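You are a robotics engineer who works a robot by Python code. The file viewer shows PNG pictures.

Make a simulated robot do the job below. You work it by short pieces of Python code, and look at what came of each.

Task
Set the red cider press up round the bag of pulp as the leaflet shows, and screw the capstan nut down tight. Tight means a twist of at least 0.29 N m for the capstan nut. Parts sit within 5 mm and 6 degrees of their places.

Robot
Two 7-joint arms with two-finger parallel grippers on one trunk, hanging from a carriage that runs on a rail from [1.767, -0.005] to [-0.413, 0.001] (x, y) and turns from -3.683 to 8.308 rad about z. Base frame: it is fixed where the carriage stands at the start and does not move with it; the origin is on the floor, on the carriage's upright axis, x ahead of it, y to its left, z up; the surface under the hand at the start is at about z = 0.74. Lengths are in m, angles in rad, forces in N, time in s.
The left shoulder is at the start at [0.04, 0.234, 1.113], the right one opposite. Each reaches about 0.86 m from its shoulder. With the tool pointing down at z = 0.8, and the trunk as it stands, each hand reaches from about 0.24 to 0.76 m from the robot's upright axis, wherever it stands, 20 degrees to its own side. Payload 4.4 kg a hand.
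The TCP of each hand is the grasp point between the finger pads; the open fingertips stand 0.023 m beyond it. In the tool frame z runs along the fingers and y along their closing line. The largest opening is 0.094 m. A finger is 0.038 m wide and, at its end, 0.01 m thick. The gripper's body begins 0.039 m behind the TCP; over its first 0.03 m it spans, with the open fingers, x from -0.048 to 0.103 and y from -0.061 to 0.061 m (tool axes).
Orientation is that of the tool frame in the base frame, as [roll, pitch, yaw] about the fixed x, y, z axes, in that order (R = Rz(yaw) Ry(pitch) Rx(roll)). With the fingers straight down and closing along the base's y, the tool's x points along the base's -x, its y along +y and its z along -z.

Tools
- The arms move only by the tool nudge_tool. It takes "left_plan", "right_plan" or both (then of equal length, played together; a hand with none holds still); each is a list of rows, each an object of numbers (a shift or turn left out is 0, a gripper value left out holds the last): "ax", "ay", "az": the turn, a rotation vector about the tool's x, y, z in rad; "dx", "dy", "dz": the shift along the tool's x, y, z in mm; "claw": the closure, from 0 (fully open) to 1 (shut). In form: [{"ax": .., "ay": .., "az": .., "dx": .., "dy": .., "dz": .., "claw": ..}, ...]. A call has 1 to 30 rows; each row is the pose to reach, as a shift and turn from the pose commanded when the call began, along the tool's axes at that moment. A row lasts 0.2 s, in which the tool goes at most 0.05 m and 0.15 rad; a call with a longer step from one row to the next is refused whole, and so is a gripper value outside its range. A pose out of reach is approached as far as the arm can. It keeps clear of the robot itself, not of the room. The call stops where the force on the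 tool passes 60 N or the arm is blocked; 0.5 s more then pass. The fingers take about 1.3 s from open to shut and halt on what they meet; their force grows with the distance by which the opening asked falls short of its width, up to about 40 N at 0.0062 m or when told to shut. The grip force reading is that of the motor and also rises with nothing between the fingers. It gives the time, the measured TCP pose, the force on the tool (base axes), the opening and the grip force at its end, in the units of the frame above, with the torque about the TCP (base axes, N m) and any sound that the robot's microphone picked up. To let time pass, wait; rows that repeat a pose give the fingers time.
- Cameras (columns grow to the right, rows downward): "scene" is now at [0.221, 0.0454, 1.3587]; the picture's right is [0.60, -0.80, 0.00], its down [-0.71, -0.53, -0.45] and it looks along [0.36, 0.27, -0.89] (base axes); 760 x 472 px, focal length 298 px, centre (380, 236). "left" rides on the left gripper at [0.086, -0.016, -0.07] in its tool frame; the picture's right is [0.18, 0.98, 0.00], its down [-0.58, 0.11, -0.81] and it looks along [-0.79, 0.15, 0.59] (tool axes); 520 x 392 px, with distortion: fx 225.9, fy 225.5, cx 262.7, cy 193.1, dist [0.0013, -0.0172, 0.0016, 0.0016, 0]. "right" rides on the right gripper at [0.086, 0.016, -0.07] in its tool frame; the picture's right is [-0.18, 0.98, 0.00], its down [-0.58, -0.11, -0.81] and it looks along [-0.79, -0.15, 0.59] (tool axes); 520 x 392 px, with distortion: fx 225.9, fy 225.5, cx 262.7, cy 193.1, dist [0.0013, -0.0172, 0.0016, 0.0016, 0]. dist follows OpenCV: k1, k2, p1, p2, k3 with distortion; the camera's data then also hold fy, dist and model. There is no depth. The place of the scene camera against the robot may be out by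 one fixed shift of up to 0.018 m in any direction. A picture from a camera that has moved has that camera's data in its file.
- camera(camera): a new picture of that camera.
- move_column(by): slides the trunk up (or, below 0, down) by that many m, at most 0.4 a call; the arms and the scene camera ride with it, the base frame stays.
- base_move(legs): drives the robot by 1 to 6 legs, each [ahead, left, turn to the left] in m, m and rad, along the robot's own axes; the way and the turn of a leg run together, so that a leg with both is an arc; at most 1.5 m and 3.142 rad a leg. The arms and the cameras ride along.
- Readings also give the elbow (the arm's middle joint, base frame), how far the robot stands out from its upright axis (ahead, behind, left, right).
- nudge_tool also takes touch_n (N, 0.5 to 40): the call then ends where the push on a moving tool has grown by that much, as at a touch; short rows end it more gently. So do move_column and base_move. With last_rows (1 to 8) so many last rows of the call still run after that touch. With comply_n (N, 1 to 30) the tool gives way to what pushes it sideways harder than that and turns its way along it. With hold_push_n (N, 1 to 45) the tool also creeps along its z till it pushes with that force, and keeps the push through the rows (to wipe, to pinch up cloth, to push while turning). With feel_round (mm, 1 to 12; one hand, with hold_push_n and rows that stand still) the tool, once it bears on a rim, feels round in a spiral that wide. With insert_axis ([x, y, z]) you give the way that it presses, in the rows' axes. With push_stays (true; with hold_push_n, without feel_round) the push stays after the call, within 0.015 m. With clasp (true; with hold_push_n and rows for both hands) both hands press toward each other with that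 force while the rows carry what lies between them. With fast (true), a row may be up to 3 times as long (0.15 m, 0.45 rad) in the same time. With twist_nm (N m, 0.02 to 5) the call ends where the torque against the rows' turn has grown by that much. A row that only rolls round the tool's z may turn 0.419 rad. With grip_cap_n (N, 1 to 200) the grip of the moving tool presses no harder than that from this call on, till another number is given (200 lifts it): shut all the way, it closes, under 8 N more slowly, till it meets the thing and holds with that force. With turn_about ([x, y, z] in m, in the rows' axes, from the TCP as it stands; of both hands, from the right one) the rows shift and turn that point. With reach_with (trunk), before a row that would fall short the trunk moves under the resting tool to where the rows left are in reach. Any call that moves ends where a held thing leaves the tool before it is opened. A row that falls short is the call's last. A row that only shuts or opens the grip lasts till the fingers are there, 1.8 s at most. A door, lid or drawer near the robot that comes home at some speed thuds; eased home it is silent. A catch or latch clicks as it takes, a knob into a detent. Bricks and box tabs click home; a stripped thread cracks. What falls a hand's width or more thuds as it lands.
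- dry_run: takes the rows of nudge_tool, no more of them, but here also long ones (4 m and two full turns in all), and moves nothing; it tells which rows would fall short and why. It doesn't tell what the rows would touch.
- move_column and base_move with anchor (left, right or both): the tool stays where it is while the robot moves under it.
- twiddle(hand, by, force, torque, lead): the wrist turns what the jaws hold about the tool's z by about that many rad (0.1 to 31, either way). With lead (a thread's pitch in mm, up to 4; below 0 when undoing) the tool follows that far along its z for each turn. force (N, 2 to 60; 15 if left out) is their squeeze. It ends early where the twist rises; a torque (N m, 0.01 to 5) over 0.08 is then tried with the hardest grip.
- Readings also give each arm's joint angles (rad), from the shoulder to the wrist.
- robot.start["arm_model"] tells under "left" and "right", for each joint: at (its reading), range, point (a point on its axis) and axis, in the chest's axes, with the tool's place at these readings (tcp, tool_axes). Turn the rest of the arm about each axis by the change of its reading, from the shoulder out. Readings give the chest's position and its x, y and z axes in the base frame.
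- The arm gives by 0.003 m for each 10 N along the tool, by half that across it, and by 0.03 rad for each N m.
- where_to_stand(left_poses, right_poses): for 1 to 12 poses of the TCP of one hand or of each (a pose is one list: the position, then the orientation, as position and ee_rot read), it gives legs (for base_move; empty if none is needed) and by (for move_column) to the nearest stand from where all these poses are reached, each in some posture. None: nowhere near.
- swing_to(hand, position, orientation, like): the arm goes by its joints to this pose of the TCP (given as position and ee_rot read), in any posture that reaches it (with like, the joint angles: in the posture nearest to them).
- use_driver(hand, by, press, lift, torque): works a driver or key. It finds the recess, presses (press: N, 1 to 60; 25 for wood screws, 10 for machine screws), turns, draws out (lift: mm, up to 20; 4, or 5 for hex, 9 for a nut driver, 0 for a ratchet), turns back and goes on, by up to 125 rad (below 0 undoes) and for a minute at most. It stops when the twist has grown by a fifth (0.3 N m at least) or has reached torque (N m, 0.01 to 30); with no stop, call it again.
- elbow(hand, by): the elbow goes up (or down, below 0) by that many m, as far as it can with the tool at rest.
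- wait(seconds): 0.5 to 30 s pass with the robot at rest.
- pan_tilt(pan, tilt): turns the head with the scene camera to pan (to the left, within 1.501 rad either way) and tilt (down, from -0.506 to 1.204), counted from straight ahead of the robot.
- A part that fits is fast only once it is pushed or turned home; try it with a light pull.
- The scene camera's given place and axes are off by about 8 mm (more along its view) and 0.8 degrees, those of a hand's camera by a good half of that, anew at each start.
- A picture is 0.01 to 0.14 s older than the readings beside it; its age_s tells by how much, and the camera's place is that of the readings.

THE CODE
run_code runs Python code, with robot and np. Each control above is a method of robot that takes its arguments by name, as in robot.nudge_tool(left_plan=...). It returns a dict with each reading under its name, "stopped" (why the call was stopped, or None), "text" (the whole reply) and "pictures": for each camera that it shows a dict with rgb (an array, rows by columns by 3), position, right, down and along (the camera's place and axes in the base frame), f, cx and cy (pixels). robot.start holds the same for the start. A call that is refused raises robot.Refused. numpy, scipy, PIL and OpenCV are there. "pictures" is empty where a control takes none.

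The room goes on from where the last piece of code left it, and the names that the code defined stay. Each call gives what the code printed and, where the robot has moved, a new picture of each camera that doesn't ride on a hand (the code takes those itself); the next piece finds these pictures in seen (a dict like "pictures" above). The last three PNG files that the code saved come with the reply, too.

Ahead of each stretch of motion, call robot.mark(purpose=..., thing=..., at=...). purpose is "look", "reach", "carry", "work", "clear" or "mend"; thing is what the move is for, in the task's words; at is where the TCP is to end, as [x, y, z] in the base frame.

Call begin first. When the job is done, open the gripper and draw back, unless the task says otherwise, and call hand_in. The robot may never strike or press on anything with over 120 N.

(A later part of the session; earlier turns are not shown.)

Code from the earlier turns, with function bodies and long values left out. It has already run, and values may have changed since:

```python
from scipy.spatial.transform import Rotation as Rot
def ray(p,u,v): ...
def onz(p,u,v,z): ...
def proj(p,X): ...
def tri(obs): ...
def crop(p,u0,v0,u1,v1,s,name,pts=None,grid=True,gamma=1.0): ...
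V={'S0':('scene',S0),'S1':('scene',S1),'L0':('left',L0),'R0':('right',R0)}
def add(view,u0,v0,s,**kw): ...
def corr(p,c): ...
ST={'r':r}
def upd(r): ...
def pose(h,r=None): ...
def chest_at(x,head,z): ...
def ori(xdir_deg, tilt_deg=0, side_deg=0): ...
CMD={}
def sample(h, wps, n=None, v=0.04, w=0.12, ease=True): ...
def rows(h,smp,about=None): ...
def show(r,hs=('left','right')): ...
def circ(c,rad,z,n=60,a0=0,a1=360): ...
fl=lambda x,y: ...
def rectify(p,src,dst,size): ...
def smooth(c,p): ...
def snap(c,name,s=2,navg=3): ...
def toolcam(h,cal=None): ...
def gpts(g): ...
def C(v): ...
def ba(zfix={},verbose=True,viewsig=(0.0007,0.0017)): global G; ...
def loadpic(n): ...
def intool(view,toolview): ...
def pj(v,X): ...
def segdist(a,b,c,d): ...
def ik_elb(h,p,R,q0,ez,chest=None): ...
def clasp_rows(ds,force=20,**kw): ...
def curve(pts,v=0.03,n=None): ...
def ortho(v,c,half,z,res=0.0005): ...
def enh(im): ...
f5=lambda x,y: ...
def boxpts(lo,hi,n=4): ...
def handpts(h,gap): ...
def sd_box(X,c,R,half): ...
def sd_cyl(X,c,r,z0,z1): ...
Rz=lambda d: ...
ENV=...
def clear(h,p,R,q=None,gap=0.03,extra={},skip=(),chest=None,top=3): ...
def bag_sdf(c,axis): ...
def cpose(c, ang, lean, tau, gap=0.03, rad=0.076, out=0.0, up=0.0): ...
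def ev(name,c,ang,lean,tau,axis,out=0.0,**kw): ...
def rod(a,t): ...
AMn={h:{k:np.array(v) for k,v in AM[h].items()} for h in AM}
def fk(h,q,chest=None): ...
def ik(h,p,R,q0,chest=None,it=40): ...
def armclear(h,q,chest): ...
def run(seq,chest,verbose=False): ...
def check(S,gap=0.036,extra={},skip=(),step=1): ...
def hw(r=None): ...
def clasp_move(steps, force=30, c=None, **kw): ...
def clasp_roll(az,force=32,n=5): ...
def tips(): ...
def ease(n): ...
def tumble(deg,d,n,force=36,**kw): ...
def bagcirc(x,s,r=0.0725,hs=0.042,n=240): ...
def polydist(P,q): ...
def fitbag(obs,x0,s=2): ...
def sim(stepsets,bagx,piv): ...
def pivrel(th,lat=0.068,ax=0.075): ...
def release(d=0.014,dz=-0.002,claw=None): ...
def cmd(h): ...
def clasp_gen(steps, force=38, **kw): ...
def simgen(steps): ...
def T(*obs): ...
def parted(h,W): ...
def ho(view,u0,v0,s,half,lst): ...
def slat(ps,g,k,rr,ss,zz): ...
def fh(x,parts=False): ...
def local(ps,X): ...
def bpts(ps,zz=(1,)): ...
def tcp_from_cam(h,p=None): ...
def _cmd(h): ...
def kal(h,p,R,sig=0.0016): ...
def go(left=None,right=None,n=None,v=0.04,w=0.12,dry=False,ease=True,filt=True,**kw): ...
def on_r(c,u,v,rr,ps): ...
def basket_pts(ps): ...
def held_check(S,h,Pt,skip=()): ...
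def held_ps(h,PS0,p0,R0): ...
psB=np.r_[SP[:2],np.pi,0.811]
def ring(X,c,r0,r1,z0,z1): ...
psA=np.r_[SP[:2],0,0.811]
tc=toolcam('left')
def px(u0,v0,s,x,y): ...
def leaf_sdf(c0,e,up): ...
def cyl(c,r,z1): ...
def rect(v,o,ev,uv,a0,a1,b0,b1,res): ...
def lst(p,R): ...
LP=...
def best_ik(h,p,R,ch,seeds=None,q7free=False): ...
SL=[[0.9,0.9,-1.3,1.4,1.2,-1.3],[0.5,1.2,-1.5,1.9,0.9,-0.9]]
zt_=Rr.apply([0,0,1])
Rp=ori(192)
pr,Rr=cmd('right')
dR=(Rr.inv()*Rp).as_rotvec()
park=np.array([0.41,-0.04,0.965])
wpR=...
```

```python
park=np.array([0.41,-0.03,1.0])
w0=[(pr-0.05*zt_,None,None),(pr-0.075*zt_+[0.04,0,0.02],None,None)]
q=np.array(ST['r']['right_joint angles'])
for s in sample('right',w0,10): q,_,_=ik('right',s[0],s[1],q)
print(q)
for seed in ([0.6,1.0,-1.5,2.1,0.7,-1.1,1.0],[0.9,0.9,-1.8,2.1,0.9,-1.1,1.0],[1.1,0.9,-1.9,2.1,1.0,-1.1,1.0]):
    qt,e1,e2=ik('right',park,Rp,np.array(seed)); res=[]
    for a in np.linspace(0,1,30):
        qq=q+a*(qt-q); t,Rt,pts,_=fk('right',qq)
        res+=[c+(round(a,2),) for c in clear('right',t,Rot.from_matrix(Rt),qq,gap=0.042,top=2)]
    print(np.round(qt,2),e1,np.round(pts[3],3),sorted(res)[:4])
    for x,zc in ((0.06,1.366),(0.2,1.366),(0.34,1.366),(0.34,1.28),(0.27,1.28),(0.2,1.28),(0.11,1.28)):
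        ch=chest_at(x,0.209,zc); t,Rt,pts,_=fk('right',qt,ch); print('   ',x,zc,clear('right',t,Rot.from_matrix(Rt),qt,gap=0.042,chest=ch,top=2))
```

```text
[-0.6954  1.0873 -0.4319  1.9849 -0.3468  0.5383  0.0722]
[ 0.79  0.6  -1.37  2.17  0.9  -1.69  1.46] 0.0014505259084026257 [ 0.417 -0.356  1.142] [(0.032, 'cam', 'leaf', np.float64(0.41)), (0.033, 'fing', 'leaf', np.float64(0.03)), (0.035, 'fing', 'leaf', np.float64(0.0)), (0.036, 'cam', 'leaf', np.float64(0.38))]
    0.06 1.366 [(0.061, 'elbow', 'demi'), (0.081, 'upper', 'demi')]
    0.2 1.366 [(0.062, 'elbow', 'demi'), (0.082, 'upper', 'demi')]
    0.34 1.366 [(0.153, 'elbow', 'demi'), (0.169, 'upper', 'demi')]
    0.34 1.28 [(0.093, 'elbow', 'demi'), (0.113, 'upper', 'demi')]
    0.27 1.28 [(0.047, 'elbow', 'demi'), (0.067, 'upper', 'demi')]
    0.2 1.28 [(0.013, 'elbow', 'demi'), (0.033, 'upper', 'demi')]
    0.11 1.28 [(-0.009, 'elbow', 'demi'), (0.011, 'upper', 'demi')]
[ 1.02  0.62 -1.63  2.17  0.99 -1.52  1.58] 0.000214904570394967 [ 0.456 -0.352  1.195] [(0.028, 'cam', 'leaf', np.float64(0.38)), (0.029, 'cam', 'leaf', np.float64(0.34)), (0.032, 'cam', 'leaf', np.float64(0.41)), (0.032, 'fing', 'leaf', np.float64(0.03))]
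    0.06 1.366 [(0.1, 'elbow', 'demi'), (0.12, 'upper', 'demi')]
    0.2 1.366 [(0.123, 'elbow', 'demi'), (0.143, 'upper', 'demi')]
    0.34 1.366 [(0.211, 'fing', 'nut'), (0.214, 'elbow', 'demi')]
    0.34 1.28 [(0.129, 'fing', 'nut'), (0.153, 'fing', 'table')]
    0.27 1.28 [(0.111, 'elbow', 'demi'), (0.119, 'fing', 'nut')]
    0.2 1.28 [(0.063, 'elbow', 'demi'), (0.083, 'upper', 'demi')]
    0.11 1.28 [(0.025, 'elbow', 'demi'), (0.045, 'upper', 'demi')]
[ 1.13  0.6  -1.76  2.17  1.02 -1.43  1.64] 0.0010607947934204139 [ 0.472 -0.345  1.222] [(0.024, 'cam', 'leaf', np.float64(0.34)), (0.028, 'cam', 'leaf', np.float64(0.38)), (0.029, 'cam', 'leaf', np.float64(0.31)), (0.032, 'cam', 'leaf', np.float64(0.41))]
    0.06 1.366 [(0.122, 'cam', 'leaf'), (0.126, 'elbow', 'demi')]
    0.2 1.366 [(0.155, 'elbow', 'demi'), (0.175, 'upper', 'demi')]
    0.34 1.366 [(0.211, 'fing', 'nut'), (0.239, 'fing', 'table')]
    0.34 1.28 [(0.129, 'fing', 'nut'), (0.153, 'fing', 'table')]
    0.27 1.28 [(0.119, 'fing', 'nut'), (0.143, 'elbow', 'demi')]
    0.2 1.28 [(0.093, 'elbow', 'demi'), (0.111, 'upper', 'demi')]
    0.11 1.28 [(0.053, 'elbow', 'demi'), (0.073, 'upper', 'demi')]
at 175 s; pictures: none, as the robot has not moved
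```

```python
w0=[(pr-0.045*zt_,None,None),(pr-0.07*zt_+[0.06,0,0.035],None,None)]
check({'right':sample('right',w0,20)},gap=0.042)
q=np.array(ST['r']['right_joint angles'])
for s in sample('right',w0,10): q,_,_=ik('right',s[0],s[1],q)
park=np.array([0.42,-0.03,1.0])
for seed in ([1.3,0.65,-1.95,2.15,1.05,-1.3,1.7],[1.5,0.65,-2.15,2.15,1.1,-1.15,1.8]):
    qt,e1,e2=ik('right',park,Rp,np.array(seed)); res=[]; P=[]
    for a in np.linspace(0,1,30):
        qq=q+a*(qt-q); t,Rt,pts,_=fk('right',qq); P.append(t)
        res+=[c+(round(float(a),2),) for c in clear('right',t,Rot.from_matrix(Rt),qq,gap=0.042,top=2)]
    print(np.round(qt,2),e1,np.round(pts[3],3),sorted(res)[:4]); print(np.round(P[::5],3).tolist())
    for x,zc in ((0.34,1.28),(0.2,1.28),(0.11,1.28)):
        ch=chest_at(x,0.209,zc); t,Rt,pts,_=fk('right',qt,ch); print('   ',x,zc,clear('right',t,Rot.from_matrix(Rt),qt,gap=0.042,chest=ch,top=2))
    if seed[0]==1.3: QT=qt
```

```text
right min [(0.016, 'fing', 'leaf', 3), (0.022, 'rail', 'leaf', 0), (0.023, 'hold', 'leaf', 0), (0.03, 'box', 'leaf', 0), (0.065, 'cam', 'table', 6)] limit margin 0.45 err 0.1 q [-0.65  1.12 -0.44  2.01 -0.34  0.51  0.13] elb [ 0.1339 -0.5627  1.2089]
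[ 1.29  0.57 -1.93  2.15  1.08 -1.29  1.68] 0.00040534738137319915 [ 0.492 -0.332  1.265] [(0.036, 'cam', 'leaf', 0.31), (0.039, 'cam', 'leaf', 0.34), (0.041, 'cam', 'leaf', 0.28), (0.042, 'cam', 'leaf', 0.38)]
[[0.306, -0.22, 0.938], [0.371, -0.152, 0.936], [0.412, -0.08, 0.942], [0.423, -0.014, 0.953], [0.415, 0.023, 0.966], [0.408, 0.013, 0.979]]
    0.34 1.28 [(0.133, 'fing', 'nut'), (0.153, 'fing', 'table')]
    0.2 1.28 [(0.119, 'fing', 'nut'), (0.122, 'fing', 'b1')]
    0.11 1.28 [(0.1, 'elbow', 'demi'), (0.12, 'fing', 'b1')]
[ 1.46  0.5  -2.12  2.15  1.12 -1.14  1.77] 0.0010833252331373963 [ 0.509 -0.307  1.311] [(0.03, 'cam', 'leaf', 0.28), (0.033, 'cam', 'leaf', 0.31), (0.036, 'cam', 'leaf', 0.24), (0.036, 'cam', 'leaf', 0.34)]
[[0.306, -0.22, 0.938], [0.367, -0.141, 0.94], [0.403, -0.056, 0.952], [0.408, 0.017, 0.969], [0.395, 0.052, 0.978], [0.394, 0.028, 0.983]]
    0.34 1.28 [(0.133, 'fing', 'nut'), (0.153, 'fing', 'table')]
    0.2 1.28 [(0.119, 'fing', 'nut'), (0.122, 'fing', 'b1')]
    0.11 1.28 [(0.12, 'fing', 'b1'), (0.13, 'cam', 'leaf')]
at 175 s; pictures: none, as the robot has not moved
```

```python
robot.mark(purpose='clear',thing='leaflet',at=park.tolist())
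r=go(right=w0,v=0.03)
r=upd(robot.swing_to(hand='right',position=park.tolist(),orientation=Rp.as_euler('xyz').tolist(),like=QT.tolist()))
CMD.pop('right',None); kal('right',*pose('right')); kal('right',*tcp_from_cam('right'))
show(r,('right','left'))
snap('right','R47'); snap('scene','S47')
```

```text
t 176.2 stopped: None | chest [0.0603, -0.0002, 1.3657] [0.0598, -0.0008, 0.209]
  right [ 0.3057 -0.2188  0.9385] xdir -36.1 z [ 0.173  0.94  -0.294] F [0.1, 0.0, 1.0] T [0.0, 0.04, -0.03] gap 0.0419 0.0 
     q [-0.642, 1.124, -0.447, 2.016, -0.339, 0.506, 0.124] elb [0.1326, -0.5621, 1.2116]
   ["right joints allow a turn about the tool's z of: [3.665, -3.84]", 'stops so far: 1, the hardest at 86 N']
  est right [ 0.3063 -0.2192  0.9384] [ 0.1725  0.9403 -0.2935]
t 180.8 stopped: None | chest [0.0598, 0.0005, 1.3676] [0.0598, -0.0008, 0.209]
  right [ 0.4195 -0.0306  1.    ] xdir -168.1 z [-0.001  0.005 -1.   ] F [1.0, 0.0, -0.5] T [0.01, -0.02, 0.03] gap 0.0419 0.1 
     q [1.246, 0.59, -1.874, 2.15, 1.065, -1.33, 1.662] elb [0.4887, -0.336, 1.2538]
  left [0.2203 0.4524 0.8343] xdir -179.5 z [-0.002 -0.002 -1.   ] F [-0.9, -0.1, -0.2] T [0.01, -0.01, 0.02] gap 0.0165 39.6 
     q [0.37, 1.25, -1.395, 1.901, 0.759, -0.84, 0.744] elb [0.0383, 0.5895, 1.2324]
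   ['stops so far: 1, the hardest at 86 N']
at 181 s; pictures: scene, R47.png, S47.png
```

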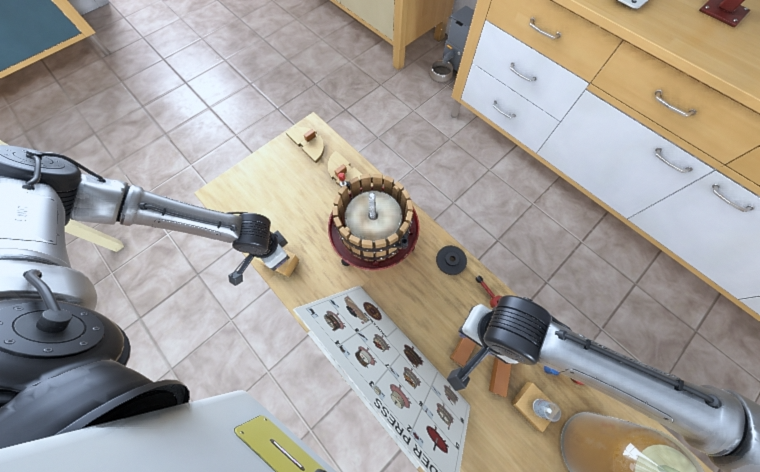

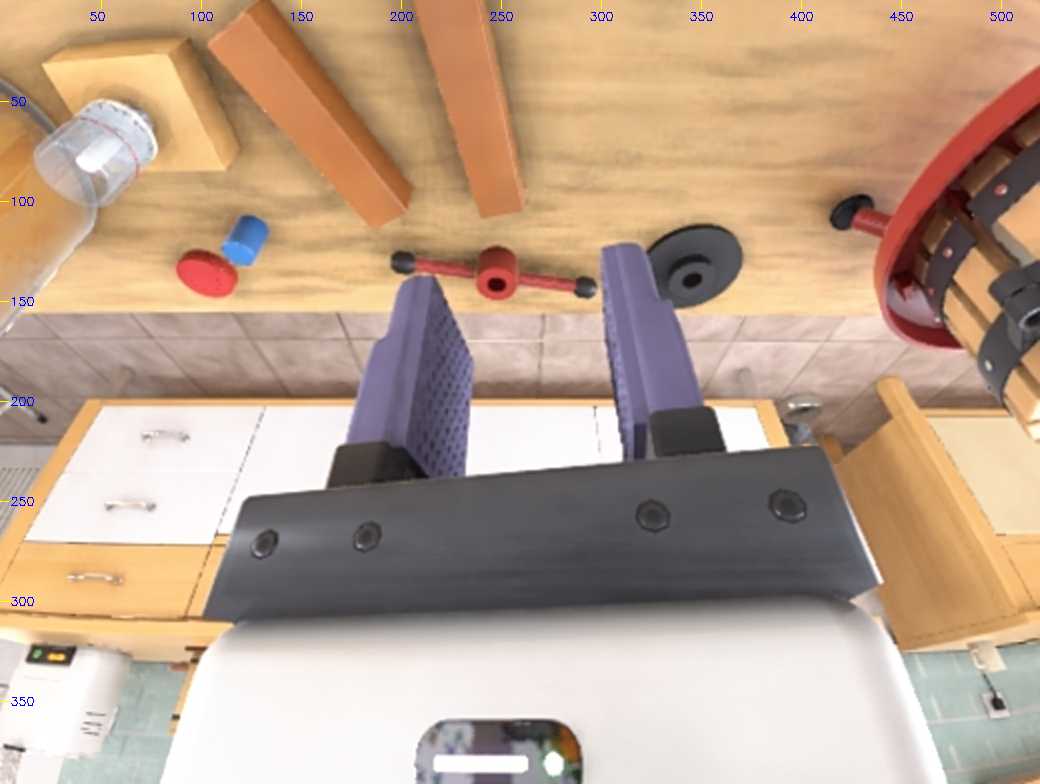

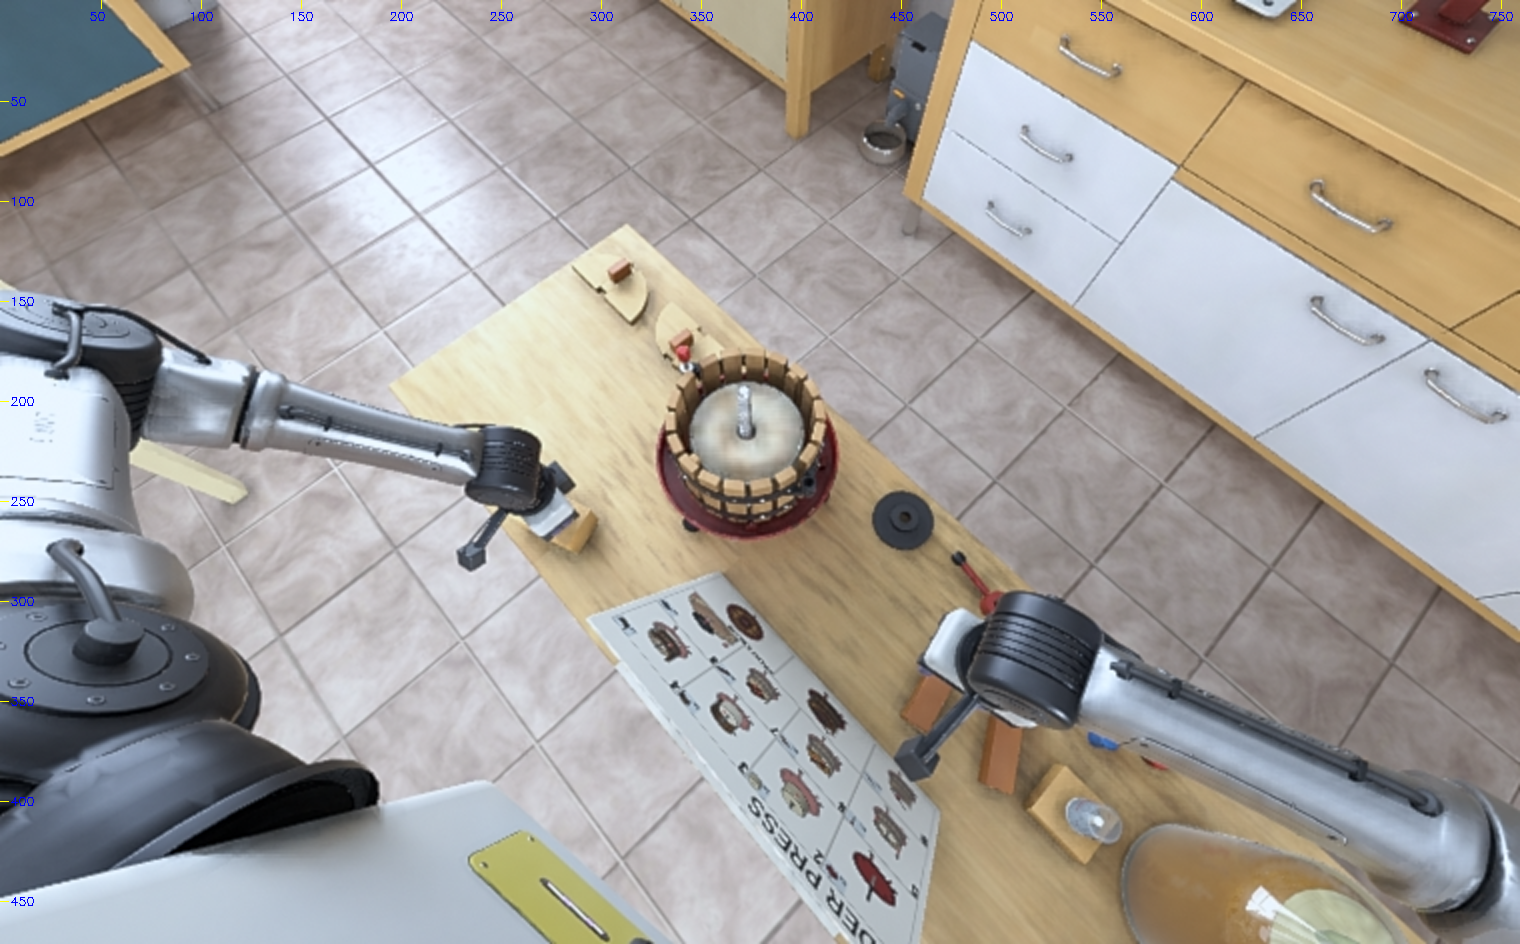

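```python
p,R=cmd('left')
eye2=np.array([0.4775,0.226,0.917]); R255=ori(255)
t2=eye2+R255.apply([0.005,0,-0.046])
wp=[(p+[0,0,0.03],None,None),(p+[0,0,0.06],None,None),((0.275,0.42,0.975),ori(195),None),((0.375,0.285,1.03),ori(230),None),(t2+[-0.02,0,0.06],ori(252),None),(t2+[0,0,0.053],R255,None)]
S=go(left=wp,dry=True,v=0.03); check({'left':sample('left',wp,60)},gap=0.017,skip=('pins',))
held_check({'left':sample('left',wp,60)},'left',np.array([[-0.005,0,z] for z in (0.04,0.06,0.092)]),skip=('pins','table'))
print([np.round(s[0],4).tolist() for s in S['left'][:5]])
```

```text
18 every row is in reach
left min [(0.055, 'fing', 'halfA', 59), (0.075, 'fing', 'table', 0), (0.082, 'fing', 'spindle', 42), (0.086, 'cam', 'leaf', 25), (0.087, 'fing', 'pulp', 59)] limit margin 0.24 err 0.1 q [ 0.79  0.56 -1.11  1.88  0.95 -1.73  2.21] elb [0.2553 0.4597 1.143 ]
[('halfA', (0.0043, 45)), ('pulp', (0.0391, 59)), ('tray', (0.0888, 25)), ('spindle', (0.0988, 45)), ('leaf', (0.1215, 35)), ('leg', (0.1217, 59))]
[[0.2199, 0.4523, 0.8438], [0.2199, 0.4523, 0.8654], [0.2199, 0.4523, 0.894], [0.2273, 0.4486, 0.9201], [0.2445, 0.4394, 0.945]]
at 181 s; pictures: scene
```

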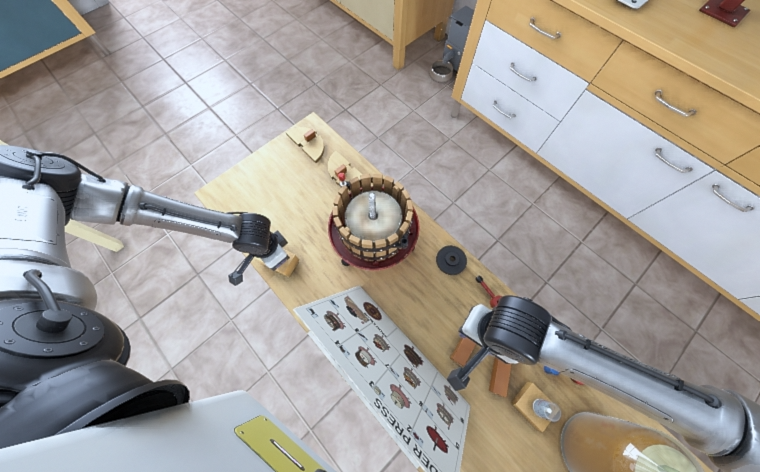

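```python
wp=[(p+[0,0,0.03],None,None),(p+[0,0,0.06],None,None),((0.27,0.415,0.975),ori(195),None),((0.36,0.27,1.035),ori(230),None),(t2+[-0.025,-0.008,0.064],ori(251),None),(t2+[0,0,0.053],R255,None)]
check({'left':sample('left',wp,60)},gap=0.017,skip=('pins',))
held_check({'left':sample('left',wp,60)},'left',np.array([[-0.005,0,z] for z in (0.04,0.06,0.092)]),skip=('pins','table'))
robot.mark(purpose='carry',thing='second pin',at=t2.tolist())
r=go(left=wp,v=0.03)
snap('left','L48'); snap('right','R48')
crop(V['L48'][1],200,30,330,210,7,'a.png',pts=proj(C('L48'),np.r_[[eye2],bpts(psA,(1,)),bpts(psB,(1,))]),gamma=0.7)
```

```text
left min [(0.056, 'fing', 'halfA', 59), (0.075, 'fing', 'table', 0), (0.08, 'cam', 'leaf', 25), (0.087, 'fing', 'pulp', 59), (0.088, 'fing', 'spindle', 59)] limit margin 0.19 err 0.1 q [ 0.78  0.56 -1.1   1.88  0.94 -1.74  2.21] elb [0.2547 0.459  1.1418]
[('halfA', (0.0107, 59)), ('pulp', (0.0391, 59)), ('tray', (0.093, 59)), ('spindle', (0.1052, 59)), ('leaf', (0.1057, 35)), ('leg', (0.1217, 59))]
t 184.8 stopped: None | chest [0.0615, 0.0004, 1.3667] [0.0598, -0.0008, 0.209]
  left [0.4771 0.221  1.0163] xdir -105.0 z [ 0.008 -0.001 -1.   ] F [0.4, 0.0, -1.6] T [-0.03, 0.03, 0.01] gap 0.0165 40.2 
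     q [0.777, 0.559, -1.089, 1.885, 0.939, -1.744, 2.206] elb [0.2539, 0.4585, 1.1371]
   ["left joints allow a turn about the tool's z of: [5.411, -1.047]", 'stops so far: 1, the hardest at 86 N']
  est left [0.4768 0.2211 1.0155] [ 0.0041 -0.0008 -1.    ]
at 185 s; pictures: scene, L48.png, R48.png, a.png
```

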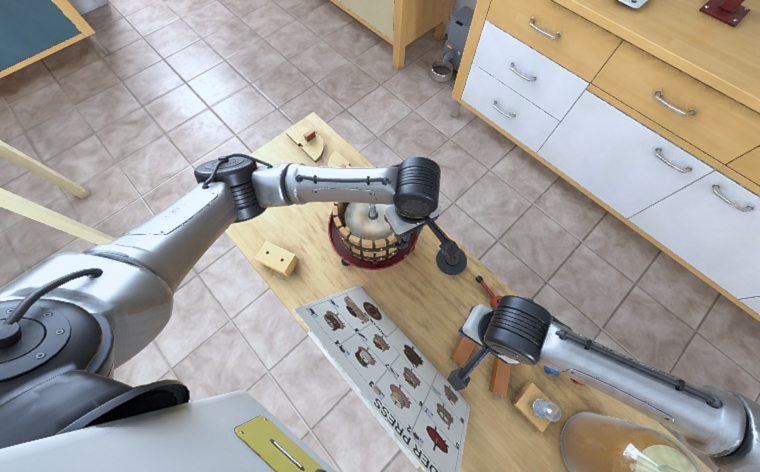

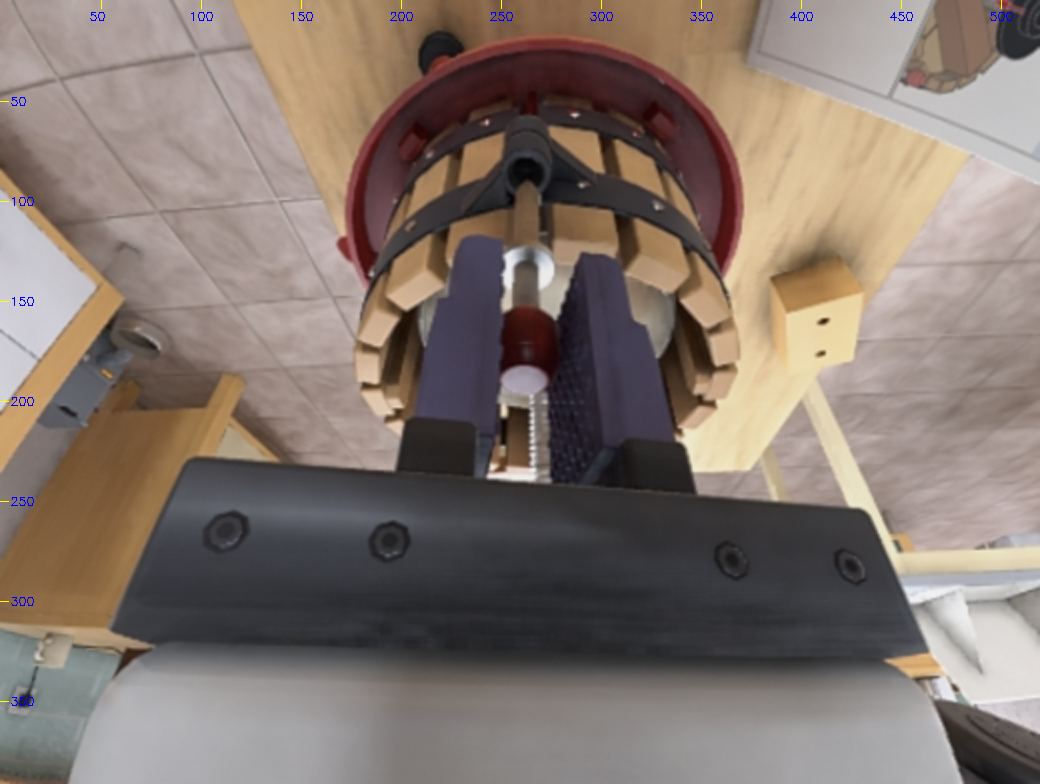

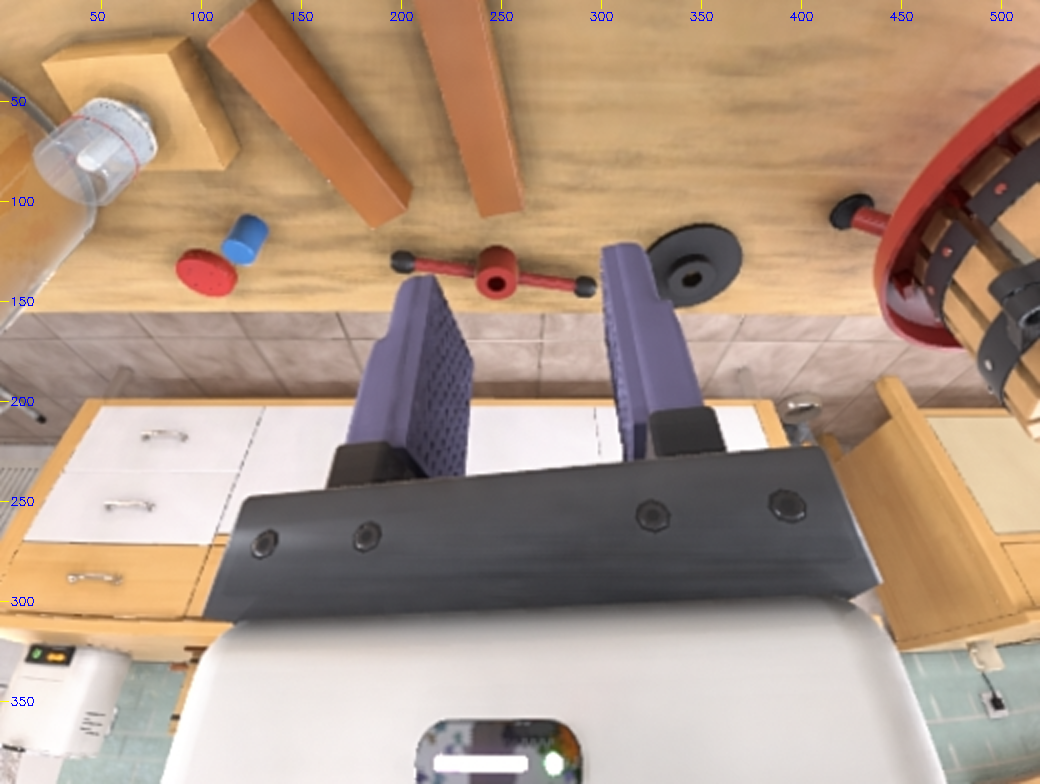

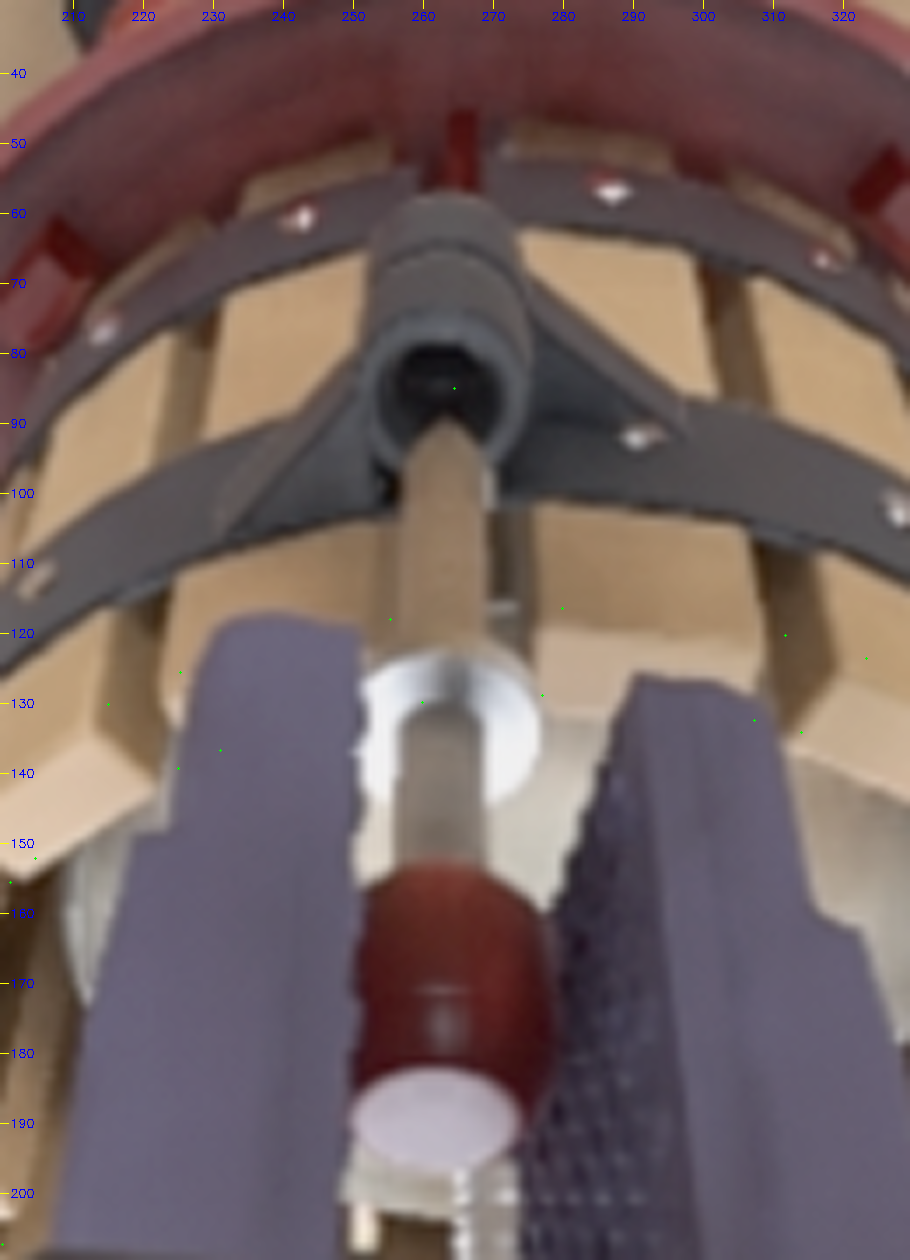

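```python
p,R=cmd('left')
tip=onz(tc,*px(200,30,7,446,419),0.092); ey=onz(tc,*px(200,30,7,444,397),p[2]-0.917); print(tip,ey)
d=ey-tip; d[2]=0; d=np.clip(d,-0.003,0.003)
q=p+R.apply(d*[0.8,1,0]); print(q)
r=go(left=[(q+[0,0,-0.004],R255,None),(np.r_[q[:2],0.985],R255,None),(np.r_[q[:2],0.958],R255,None)],n=12,ease=False,touch_n=4)
snap('left','L49')
crop(V['L49'][1],190,50,340,230,6,'a.png',gamma=0.7)
```

```text
[-0.0049  0.0007  0.092 ] [-0.0061  0.0007  0.0985]
[0.477  0.222  1.0155]
t 188.2 stopped: stopped in row 12 (left hand): the force on the tool changed by as much as was asked; the commanded pose now lies on the row's line, as far along as the tool got | chest [0.0615, 0.0004, 1.3664] [0.0598, -0.0008, 0.209]
  left [0.4767 0.2221 0.9633] xdir -105.1 z [ 0.002  0.005 -1.   ] F [-0.2, -0.6, 1.1] T [0.0, 0.03, -0.04] gap 0.0165 40.2 
     q [0.728, 0.545, -1.143, 1.789, 0.871, -1.637, 2.164] elb [0.2441, 0.4555, 1.1235]
   ["left joints allow a turn about the tool's z of: [5.411, -1.396]", 'stops so far: 1, the hardest at 86 N', "stopped in row 12 (left hand): the force on the tool changed by as much as was asked; the commanded pose now lies on the row's line, as far along as the tool got"]
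  est left [0.4766 0.2222 0.9619] [ 0.0006  0.0045 -1.    ]
at 188 s; pictures: scene, L49.png, a.png
```

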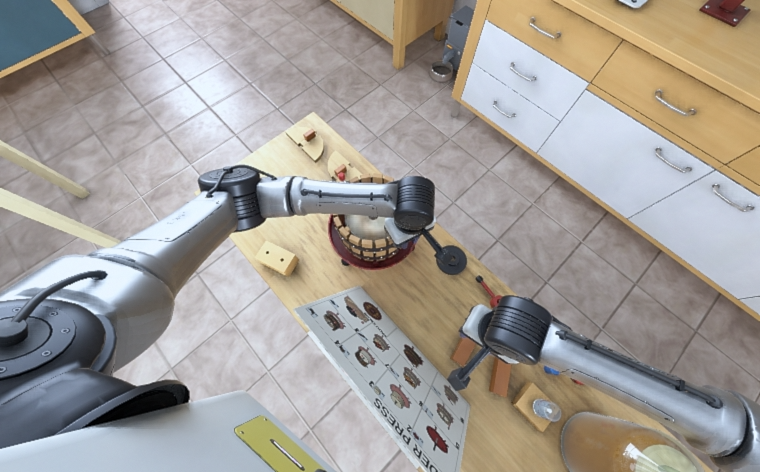

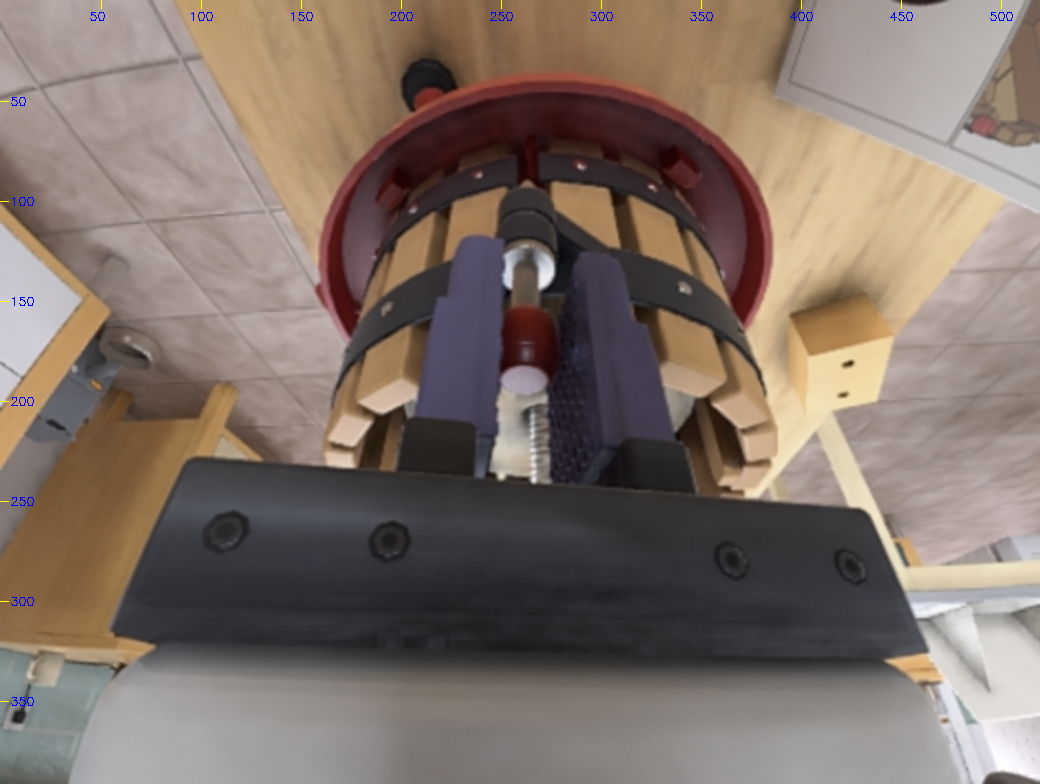

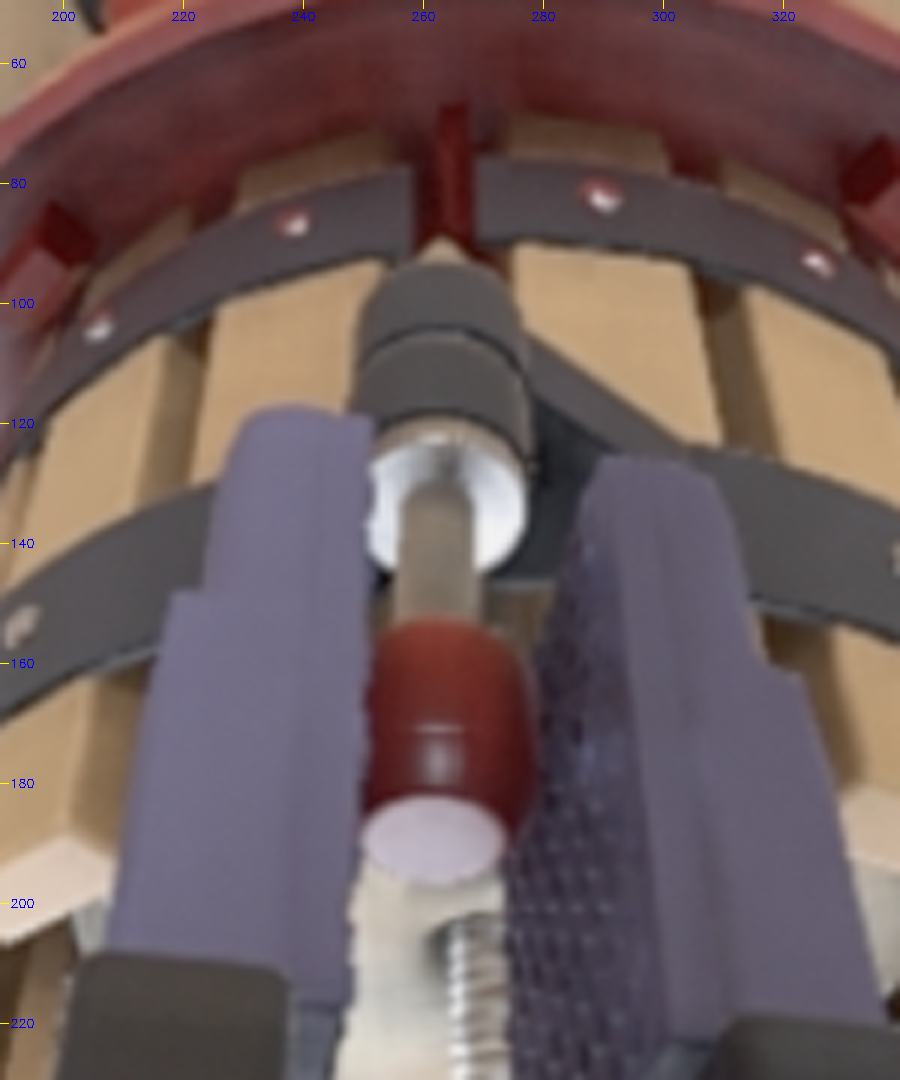

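```python
p,R=cmd('left')
robot.mark(purpose='clear',thing='second pin',at=(p+[0,0,0.04]).tolist())
r=go(left=[(p,None,0.6)],n=1,ease=False)
ENV['pin2']=lambda X: ring(X,np.array([0.4775,0.2265]),-1,0.009,0.87,0.965)
p,R=cmd('left')
gP2=np.array([0.5165+0.054,0.7605,0.788]); RP2=ori(-0.7)
DX,DZ=0.25,-0.086
hv=gP2+[-DX,0,0.075-DZ]
wp=[(p+[0,0,0.04],None,None),((0.40,0.25,1.035),ori(268),None),((0.335,0.48,1.02),ori(310),None),(hv,RP2,None)]
S=go(left=wp,dry=True,v=0.04,w=0.13); check({'left':sample('left',wp,60)},gap=0.037,skip=())
q=np.array(ST['r']['left_joint angles'])
for s in sample('left',wp,40): q,_,_=ik('left',s[0],s[1],q)
qr=np.array(ST['r']['right_joint angles'])
for x,zc in ((0.12,1.366),(0.2,1.366),(0.31,1.366),(0.31,1.28)):
    ch=chest_at(x,0.209,zc)
    for h,qq in (('left',q),('right',qr)):
        t,Rt,pts,_=fk(h,qq,ch); print('   ',x,zc,h,np.round(t,3),clear(h,t,Rot.from_matrix(Rt),qq,gap=0.042,chest=ch,top=2))
for z in (0.84,0.81,0.788): q,e1,_=ik('left',np.r_[gP2[:2],z],RP2,q,ch); print(np.round(q,2),e1)
```

```text
t 189.2 stopped: None | chest [0.0615, 0.0004, 1.3665] [0.0598, -0.0008, 0.209]
  left [0.4767 0.2221 0.9634] xdir -105.1 z [ 0.002  0.005 -1.   ] F [0.4, -0.2, 1.1] T [0.0, 0.0, 0.01] gap 0.0376 0.0 
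     q [0.728, 0.545, -1.143, 1.789, 0.871, -1.637, 2.164] elb [0.2441, 0.4555, 1.1235]
   ["left joints allow a turn about the tool's z of: [5.411, -1.396]", 'stops so far: 1, the hardest at 86 N']
  est left [0.4766 0.2222 0.9619] [ 0.0001  0.0044 -1.    ]
19 every row is in reach
left min [(0.006, 'fing', 'halfA', 0), (0.009, 'fing', 'pin2', 0), (0.032, 'hold', 'pin2', 0), (0.04, 'fing', 'pulp', 0), (0.07, 'fing', 'spindle', 15)] limit margin 0.21 err 0.1 q [ 0.42  1.18 -0.67  1.03  1.36 -1.21  2.63] elb [0.0699 0.5881 1.231 ]
    0.12 1.366 left [0.376 0.761 0.949] [(0.187, 'fing', 'table'), (0.239, 'hold', 'table')]
    0.12 1.366 right [ 0.479 -0.028  1.   ] [(0.162, 'elbow', 'demi'), (0.182, 'cam', 'leaf')]
    0.2 1.366 left [0.456 0.761 0.949] [(0.187, 'fing', 'table'), (0.239, 'hold', 'table')]
    0.2 1.366 right [ 0.559 -0.028  1.   ] [(0.189, 'elbow', 'demi'), (0.205, 'fing', 'nut')]
    0.31 1.366 left [0.566 0.761 0.949] [(0.187, 'fing', 'table'), (0.239, 'hold', 'table')]
    0.31 1.366 right [ 0.669 -0.028  1.   ] [(0.207, 'fing', 'nut'), (0.237, 'fing', 'washer')]
    0.31 1.28 left [0.566 0.761 0.863] [(0.101, 'fing', 'table'), (0.153, 'hold', 'table')]
    0.31 1.28 right [ 0.669 -0.028  0.914] [(0.123, 'fing', 'nut'), (0.153, 'fing', 'table')]
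[ 0.44  1.13 -0.68  0.95  1.34 -1.19  2.59] 0.01212045503759322
[ 0.46  1.06 -0.69  0.85  1.32 -1.15  2.53] 0.03647855000023683
[ 0.48  1.   -0.7   0.75  1.31 -1.12  2.48] 0.0315476999836894
at 189 s; pictures: scene
```

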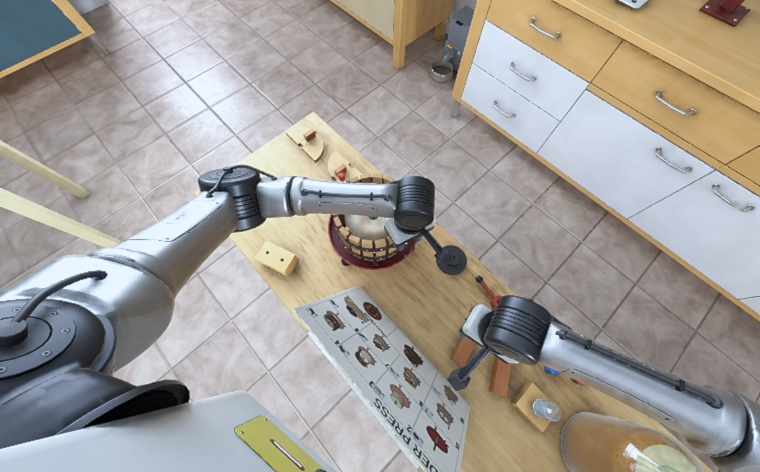

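```python
robot.mark(purpose='reach',thing='far half plate',at=gP2.tolist())
r=go(left=wp,v=0.04,w=0.13)
def resync():
    for h in ('left','right'):
        CMD.pop(h,None); kal(h,*pose(h)); kal(h,*tcp_from_cam(h))
def drive(dx):
    hd=ST['r']['robot x, y, heading'][2] if 'robot x, y, heading' in ST['r'] else 0.209
    r=upd(robot.base_move(legs=[[float(dx*np.cos(hd)),float(-dx*np.sin(hd)),0.0]])); return r
r=drive(DX); print(r['stopped'])
r=upd(robot.move_column(by=DZ)); resync(); show(r,('left','right'))
snap('left','L50'); snap('scene','S50')
```

```text
t 193.6 stopped: None | chest [0.0602, 0.0001, 1.3677] [0.0598, -0.0008, 0.209]
  left [0.3192 0.7593 0.9491] xdir -0.6 z [-0.002 -0.003 -1.   ] F [0.3, 1.0, 0.1] T [-0.03, 0.05, 0.0] gap 0.0376 0.1 
     q [0.419, 1.175, -0.654, 1.025, 1.354, -1.22, 2.627] elb [0.0695, 0.5886, 1.2314]
   ["left joints allow a turn about the tool's z of: [5.585, -0.349]", 'stops so far: 1, the hardest at 86 N']
  est left [0.3195 0.7605 0.9482] [-0.0009 -0.0011 -1.    ]
None
t 197.3 stopped: None | chest [0.309, -0.0007, 1.2813] [0.3097, 0.0029, 0.209]
  left [0.5674 0.7586 0.8632] xdir -0.6 z [-0.002 -0.004 -1.   ] F [0.4, 0.8, -0.1] T [-0.01, -0.01, 0.01] gap 0.0376 0.2 
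     q [0.419, 1.175, -0.656, 1.026, 1.358, -1.222, 2.627] elb [0.3188, 0.5851, 1.1461]
  right [ 0.6695 -0.0312  0.9143] xdir -168.1 z [-0.001  0.005 -1.   ] F [0.0, -0.8, -0.8] T [0.02, 0.05, -0.01] gap 0.0419 0.1 
     q [1.244, 0.59, -1.873, 2.15, 1.065, -1.33, 1.66] elb [0.7331, -0.3426, 1.1679]
   ['stops so far: 1, the hardest at 86 N']
at 197 s; pictures: scene, L50.png, S50.png
```

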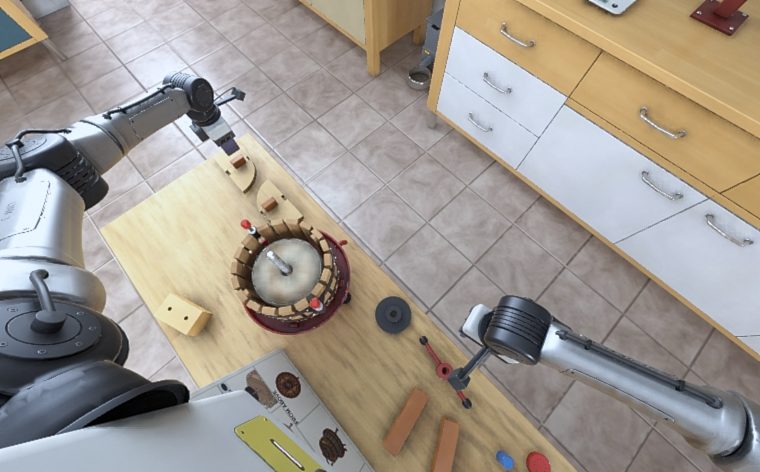

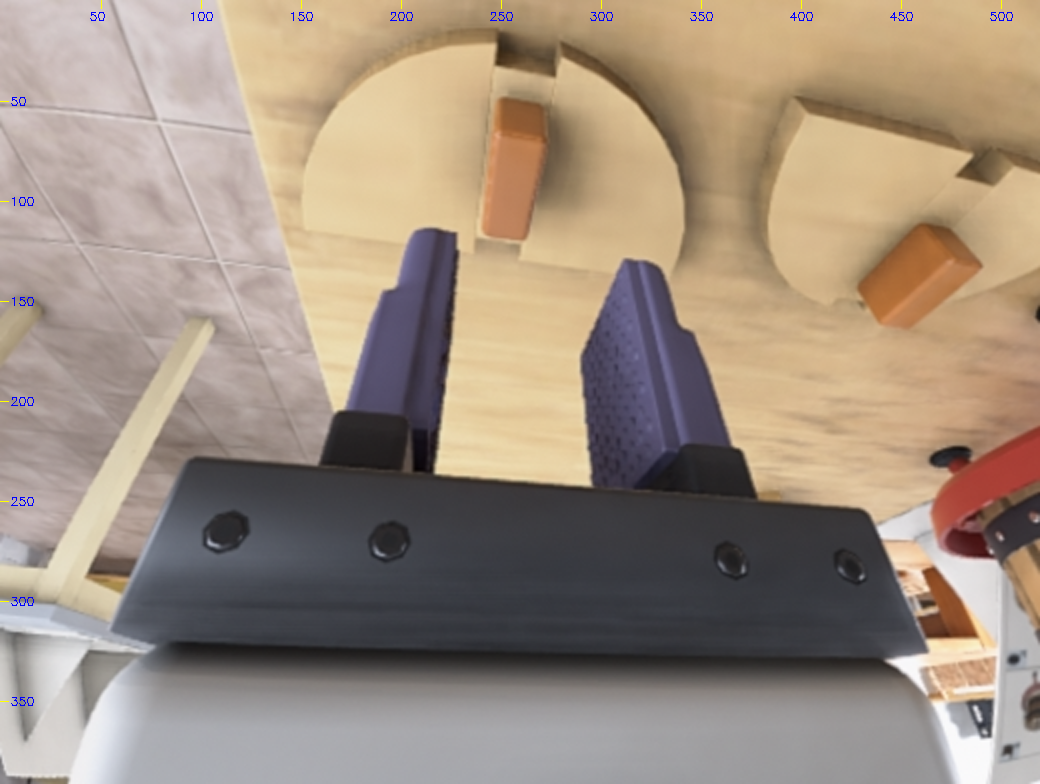

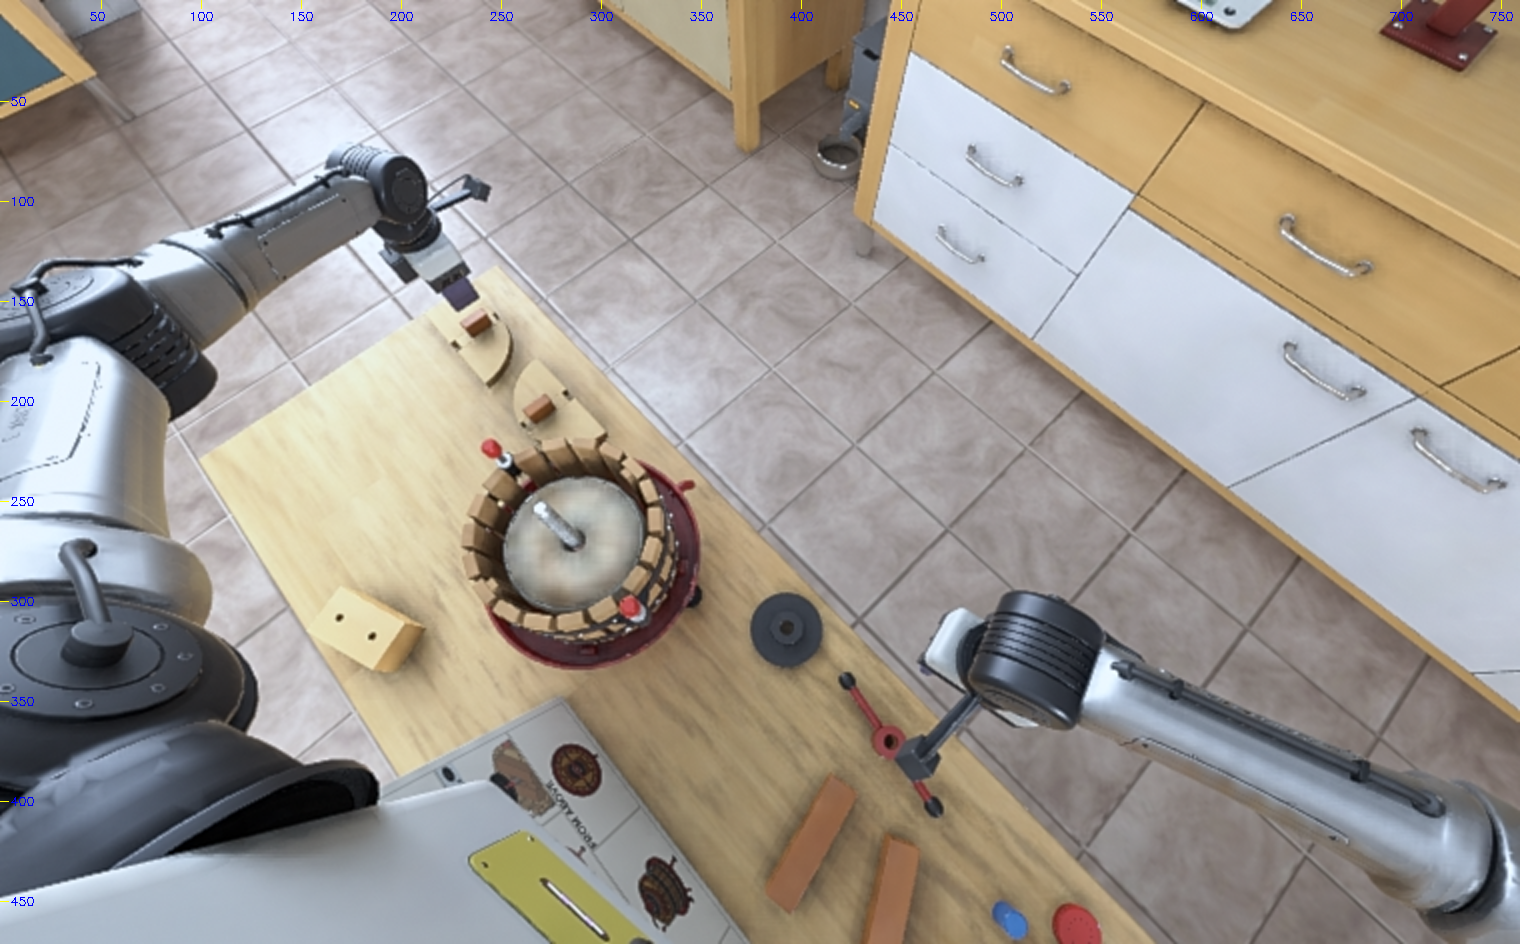

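```python
crop(V['L50'][1],140,5,355,145,6,'a.png',gamma=1.8)
crop(V['L50'][1],370,35,520,175,7,'b.png',gamma=1.8)
crop(V['S50'][1],205,140,315,235,10,'c.png',gamma=1.6)
```

```text
at 197 s; pictures: a.png, b.png, c.png
```

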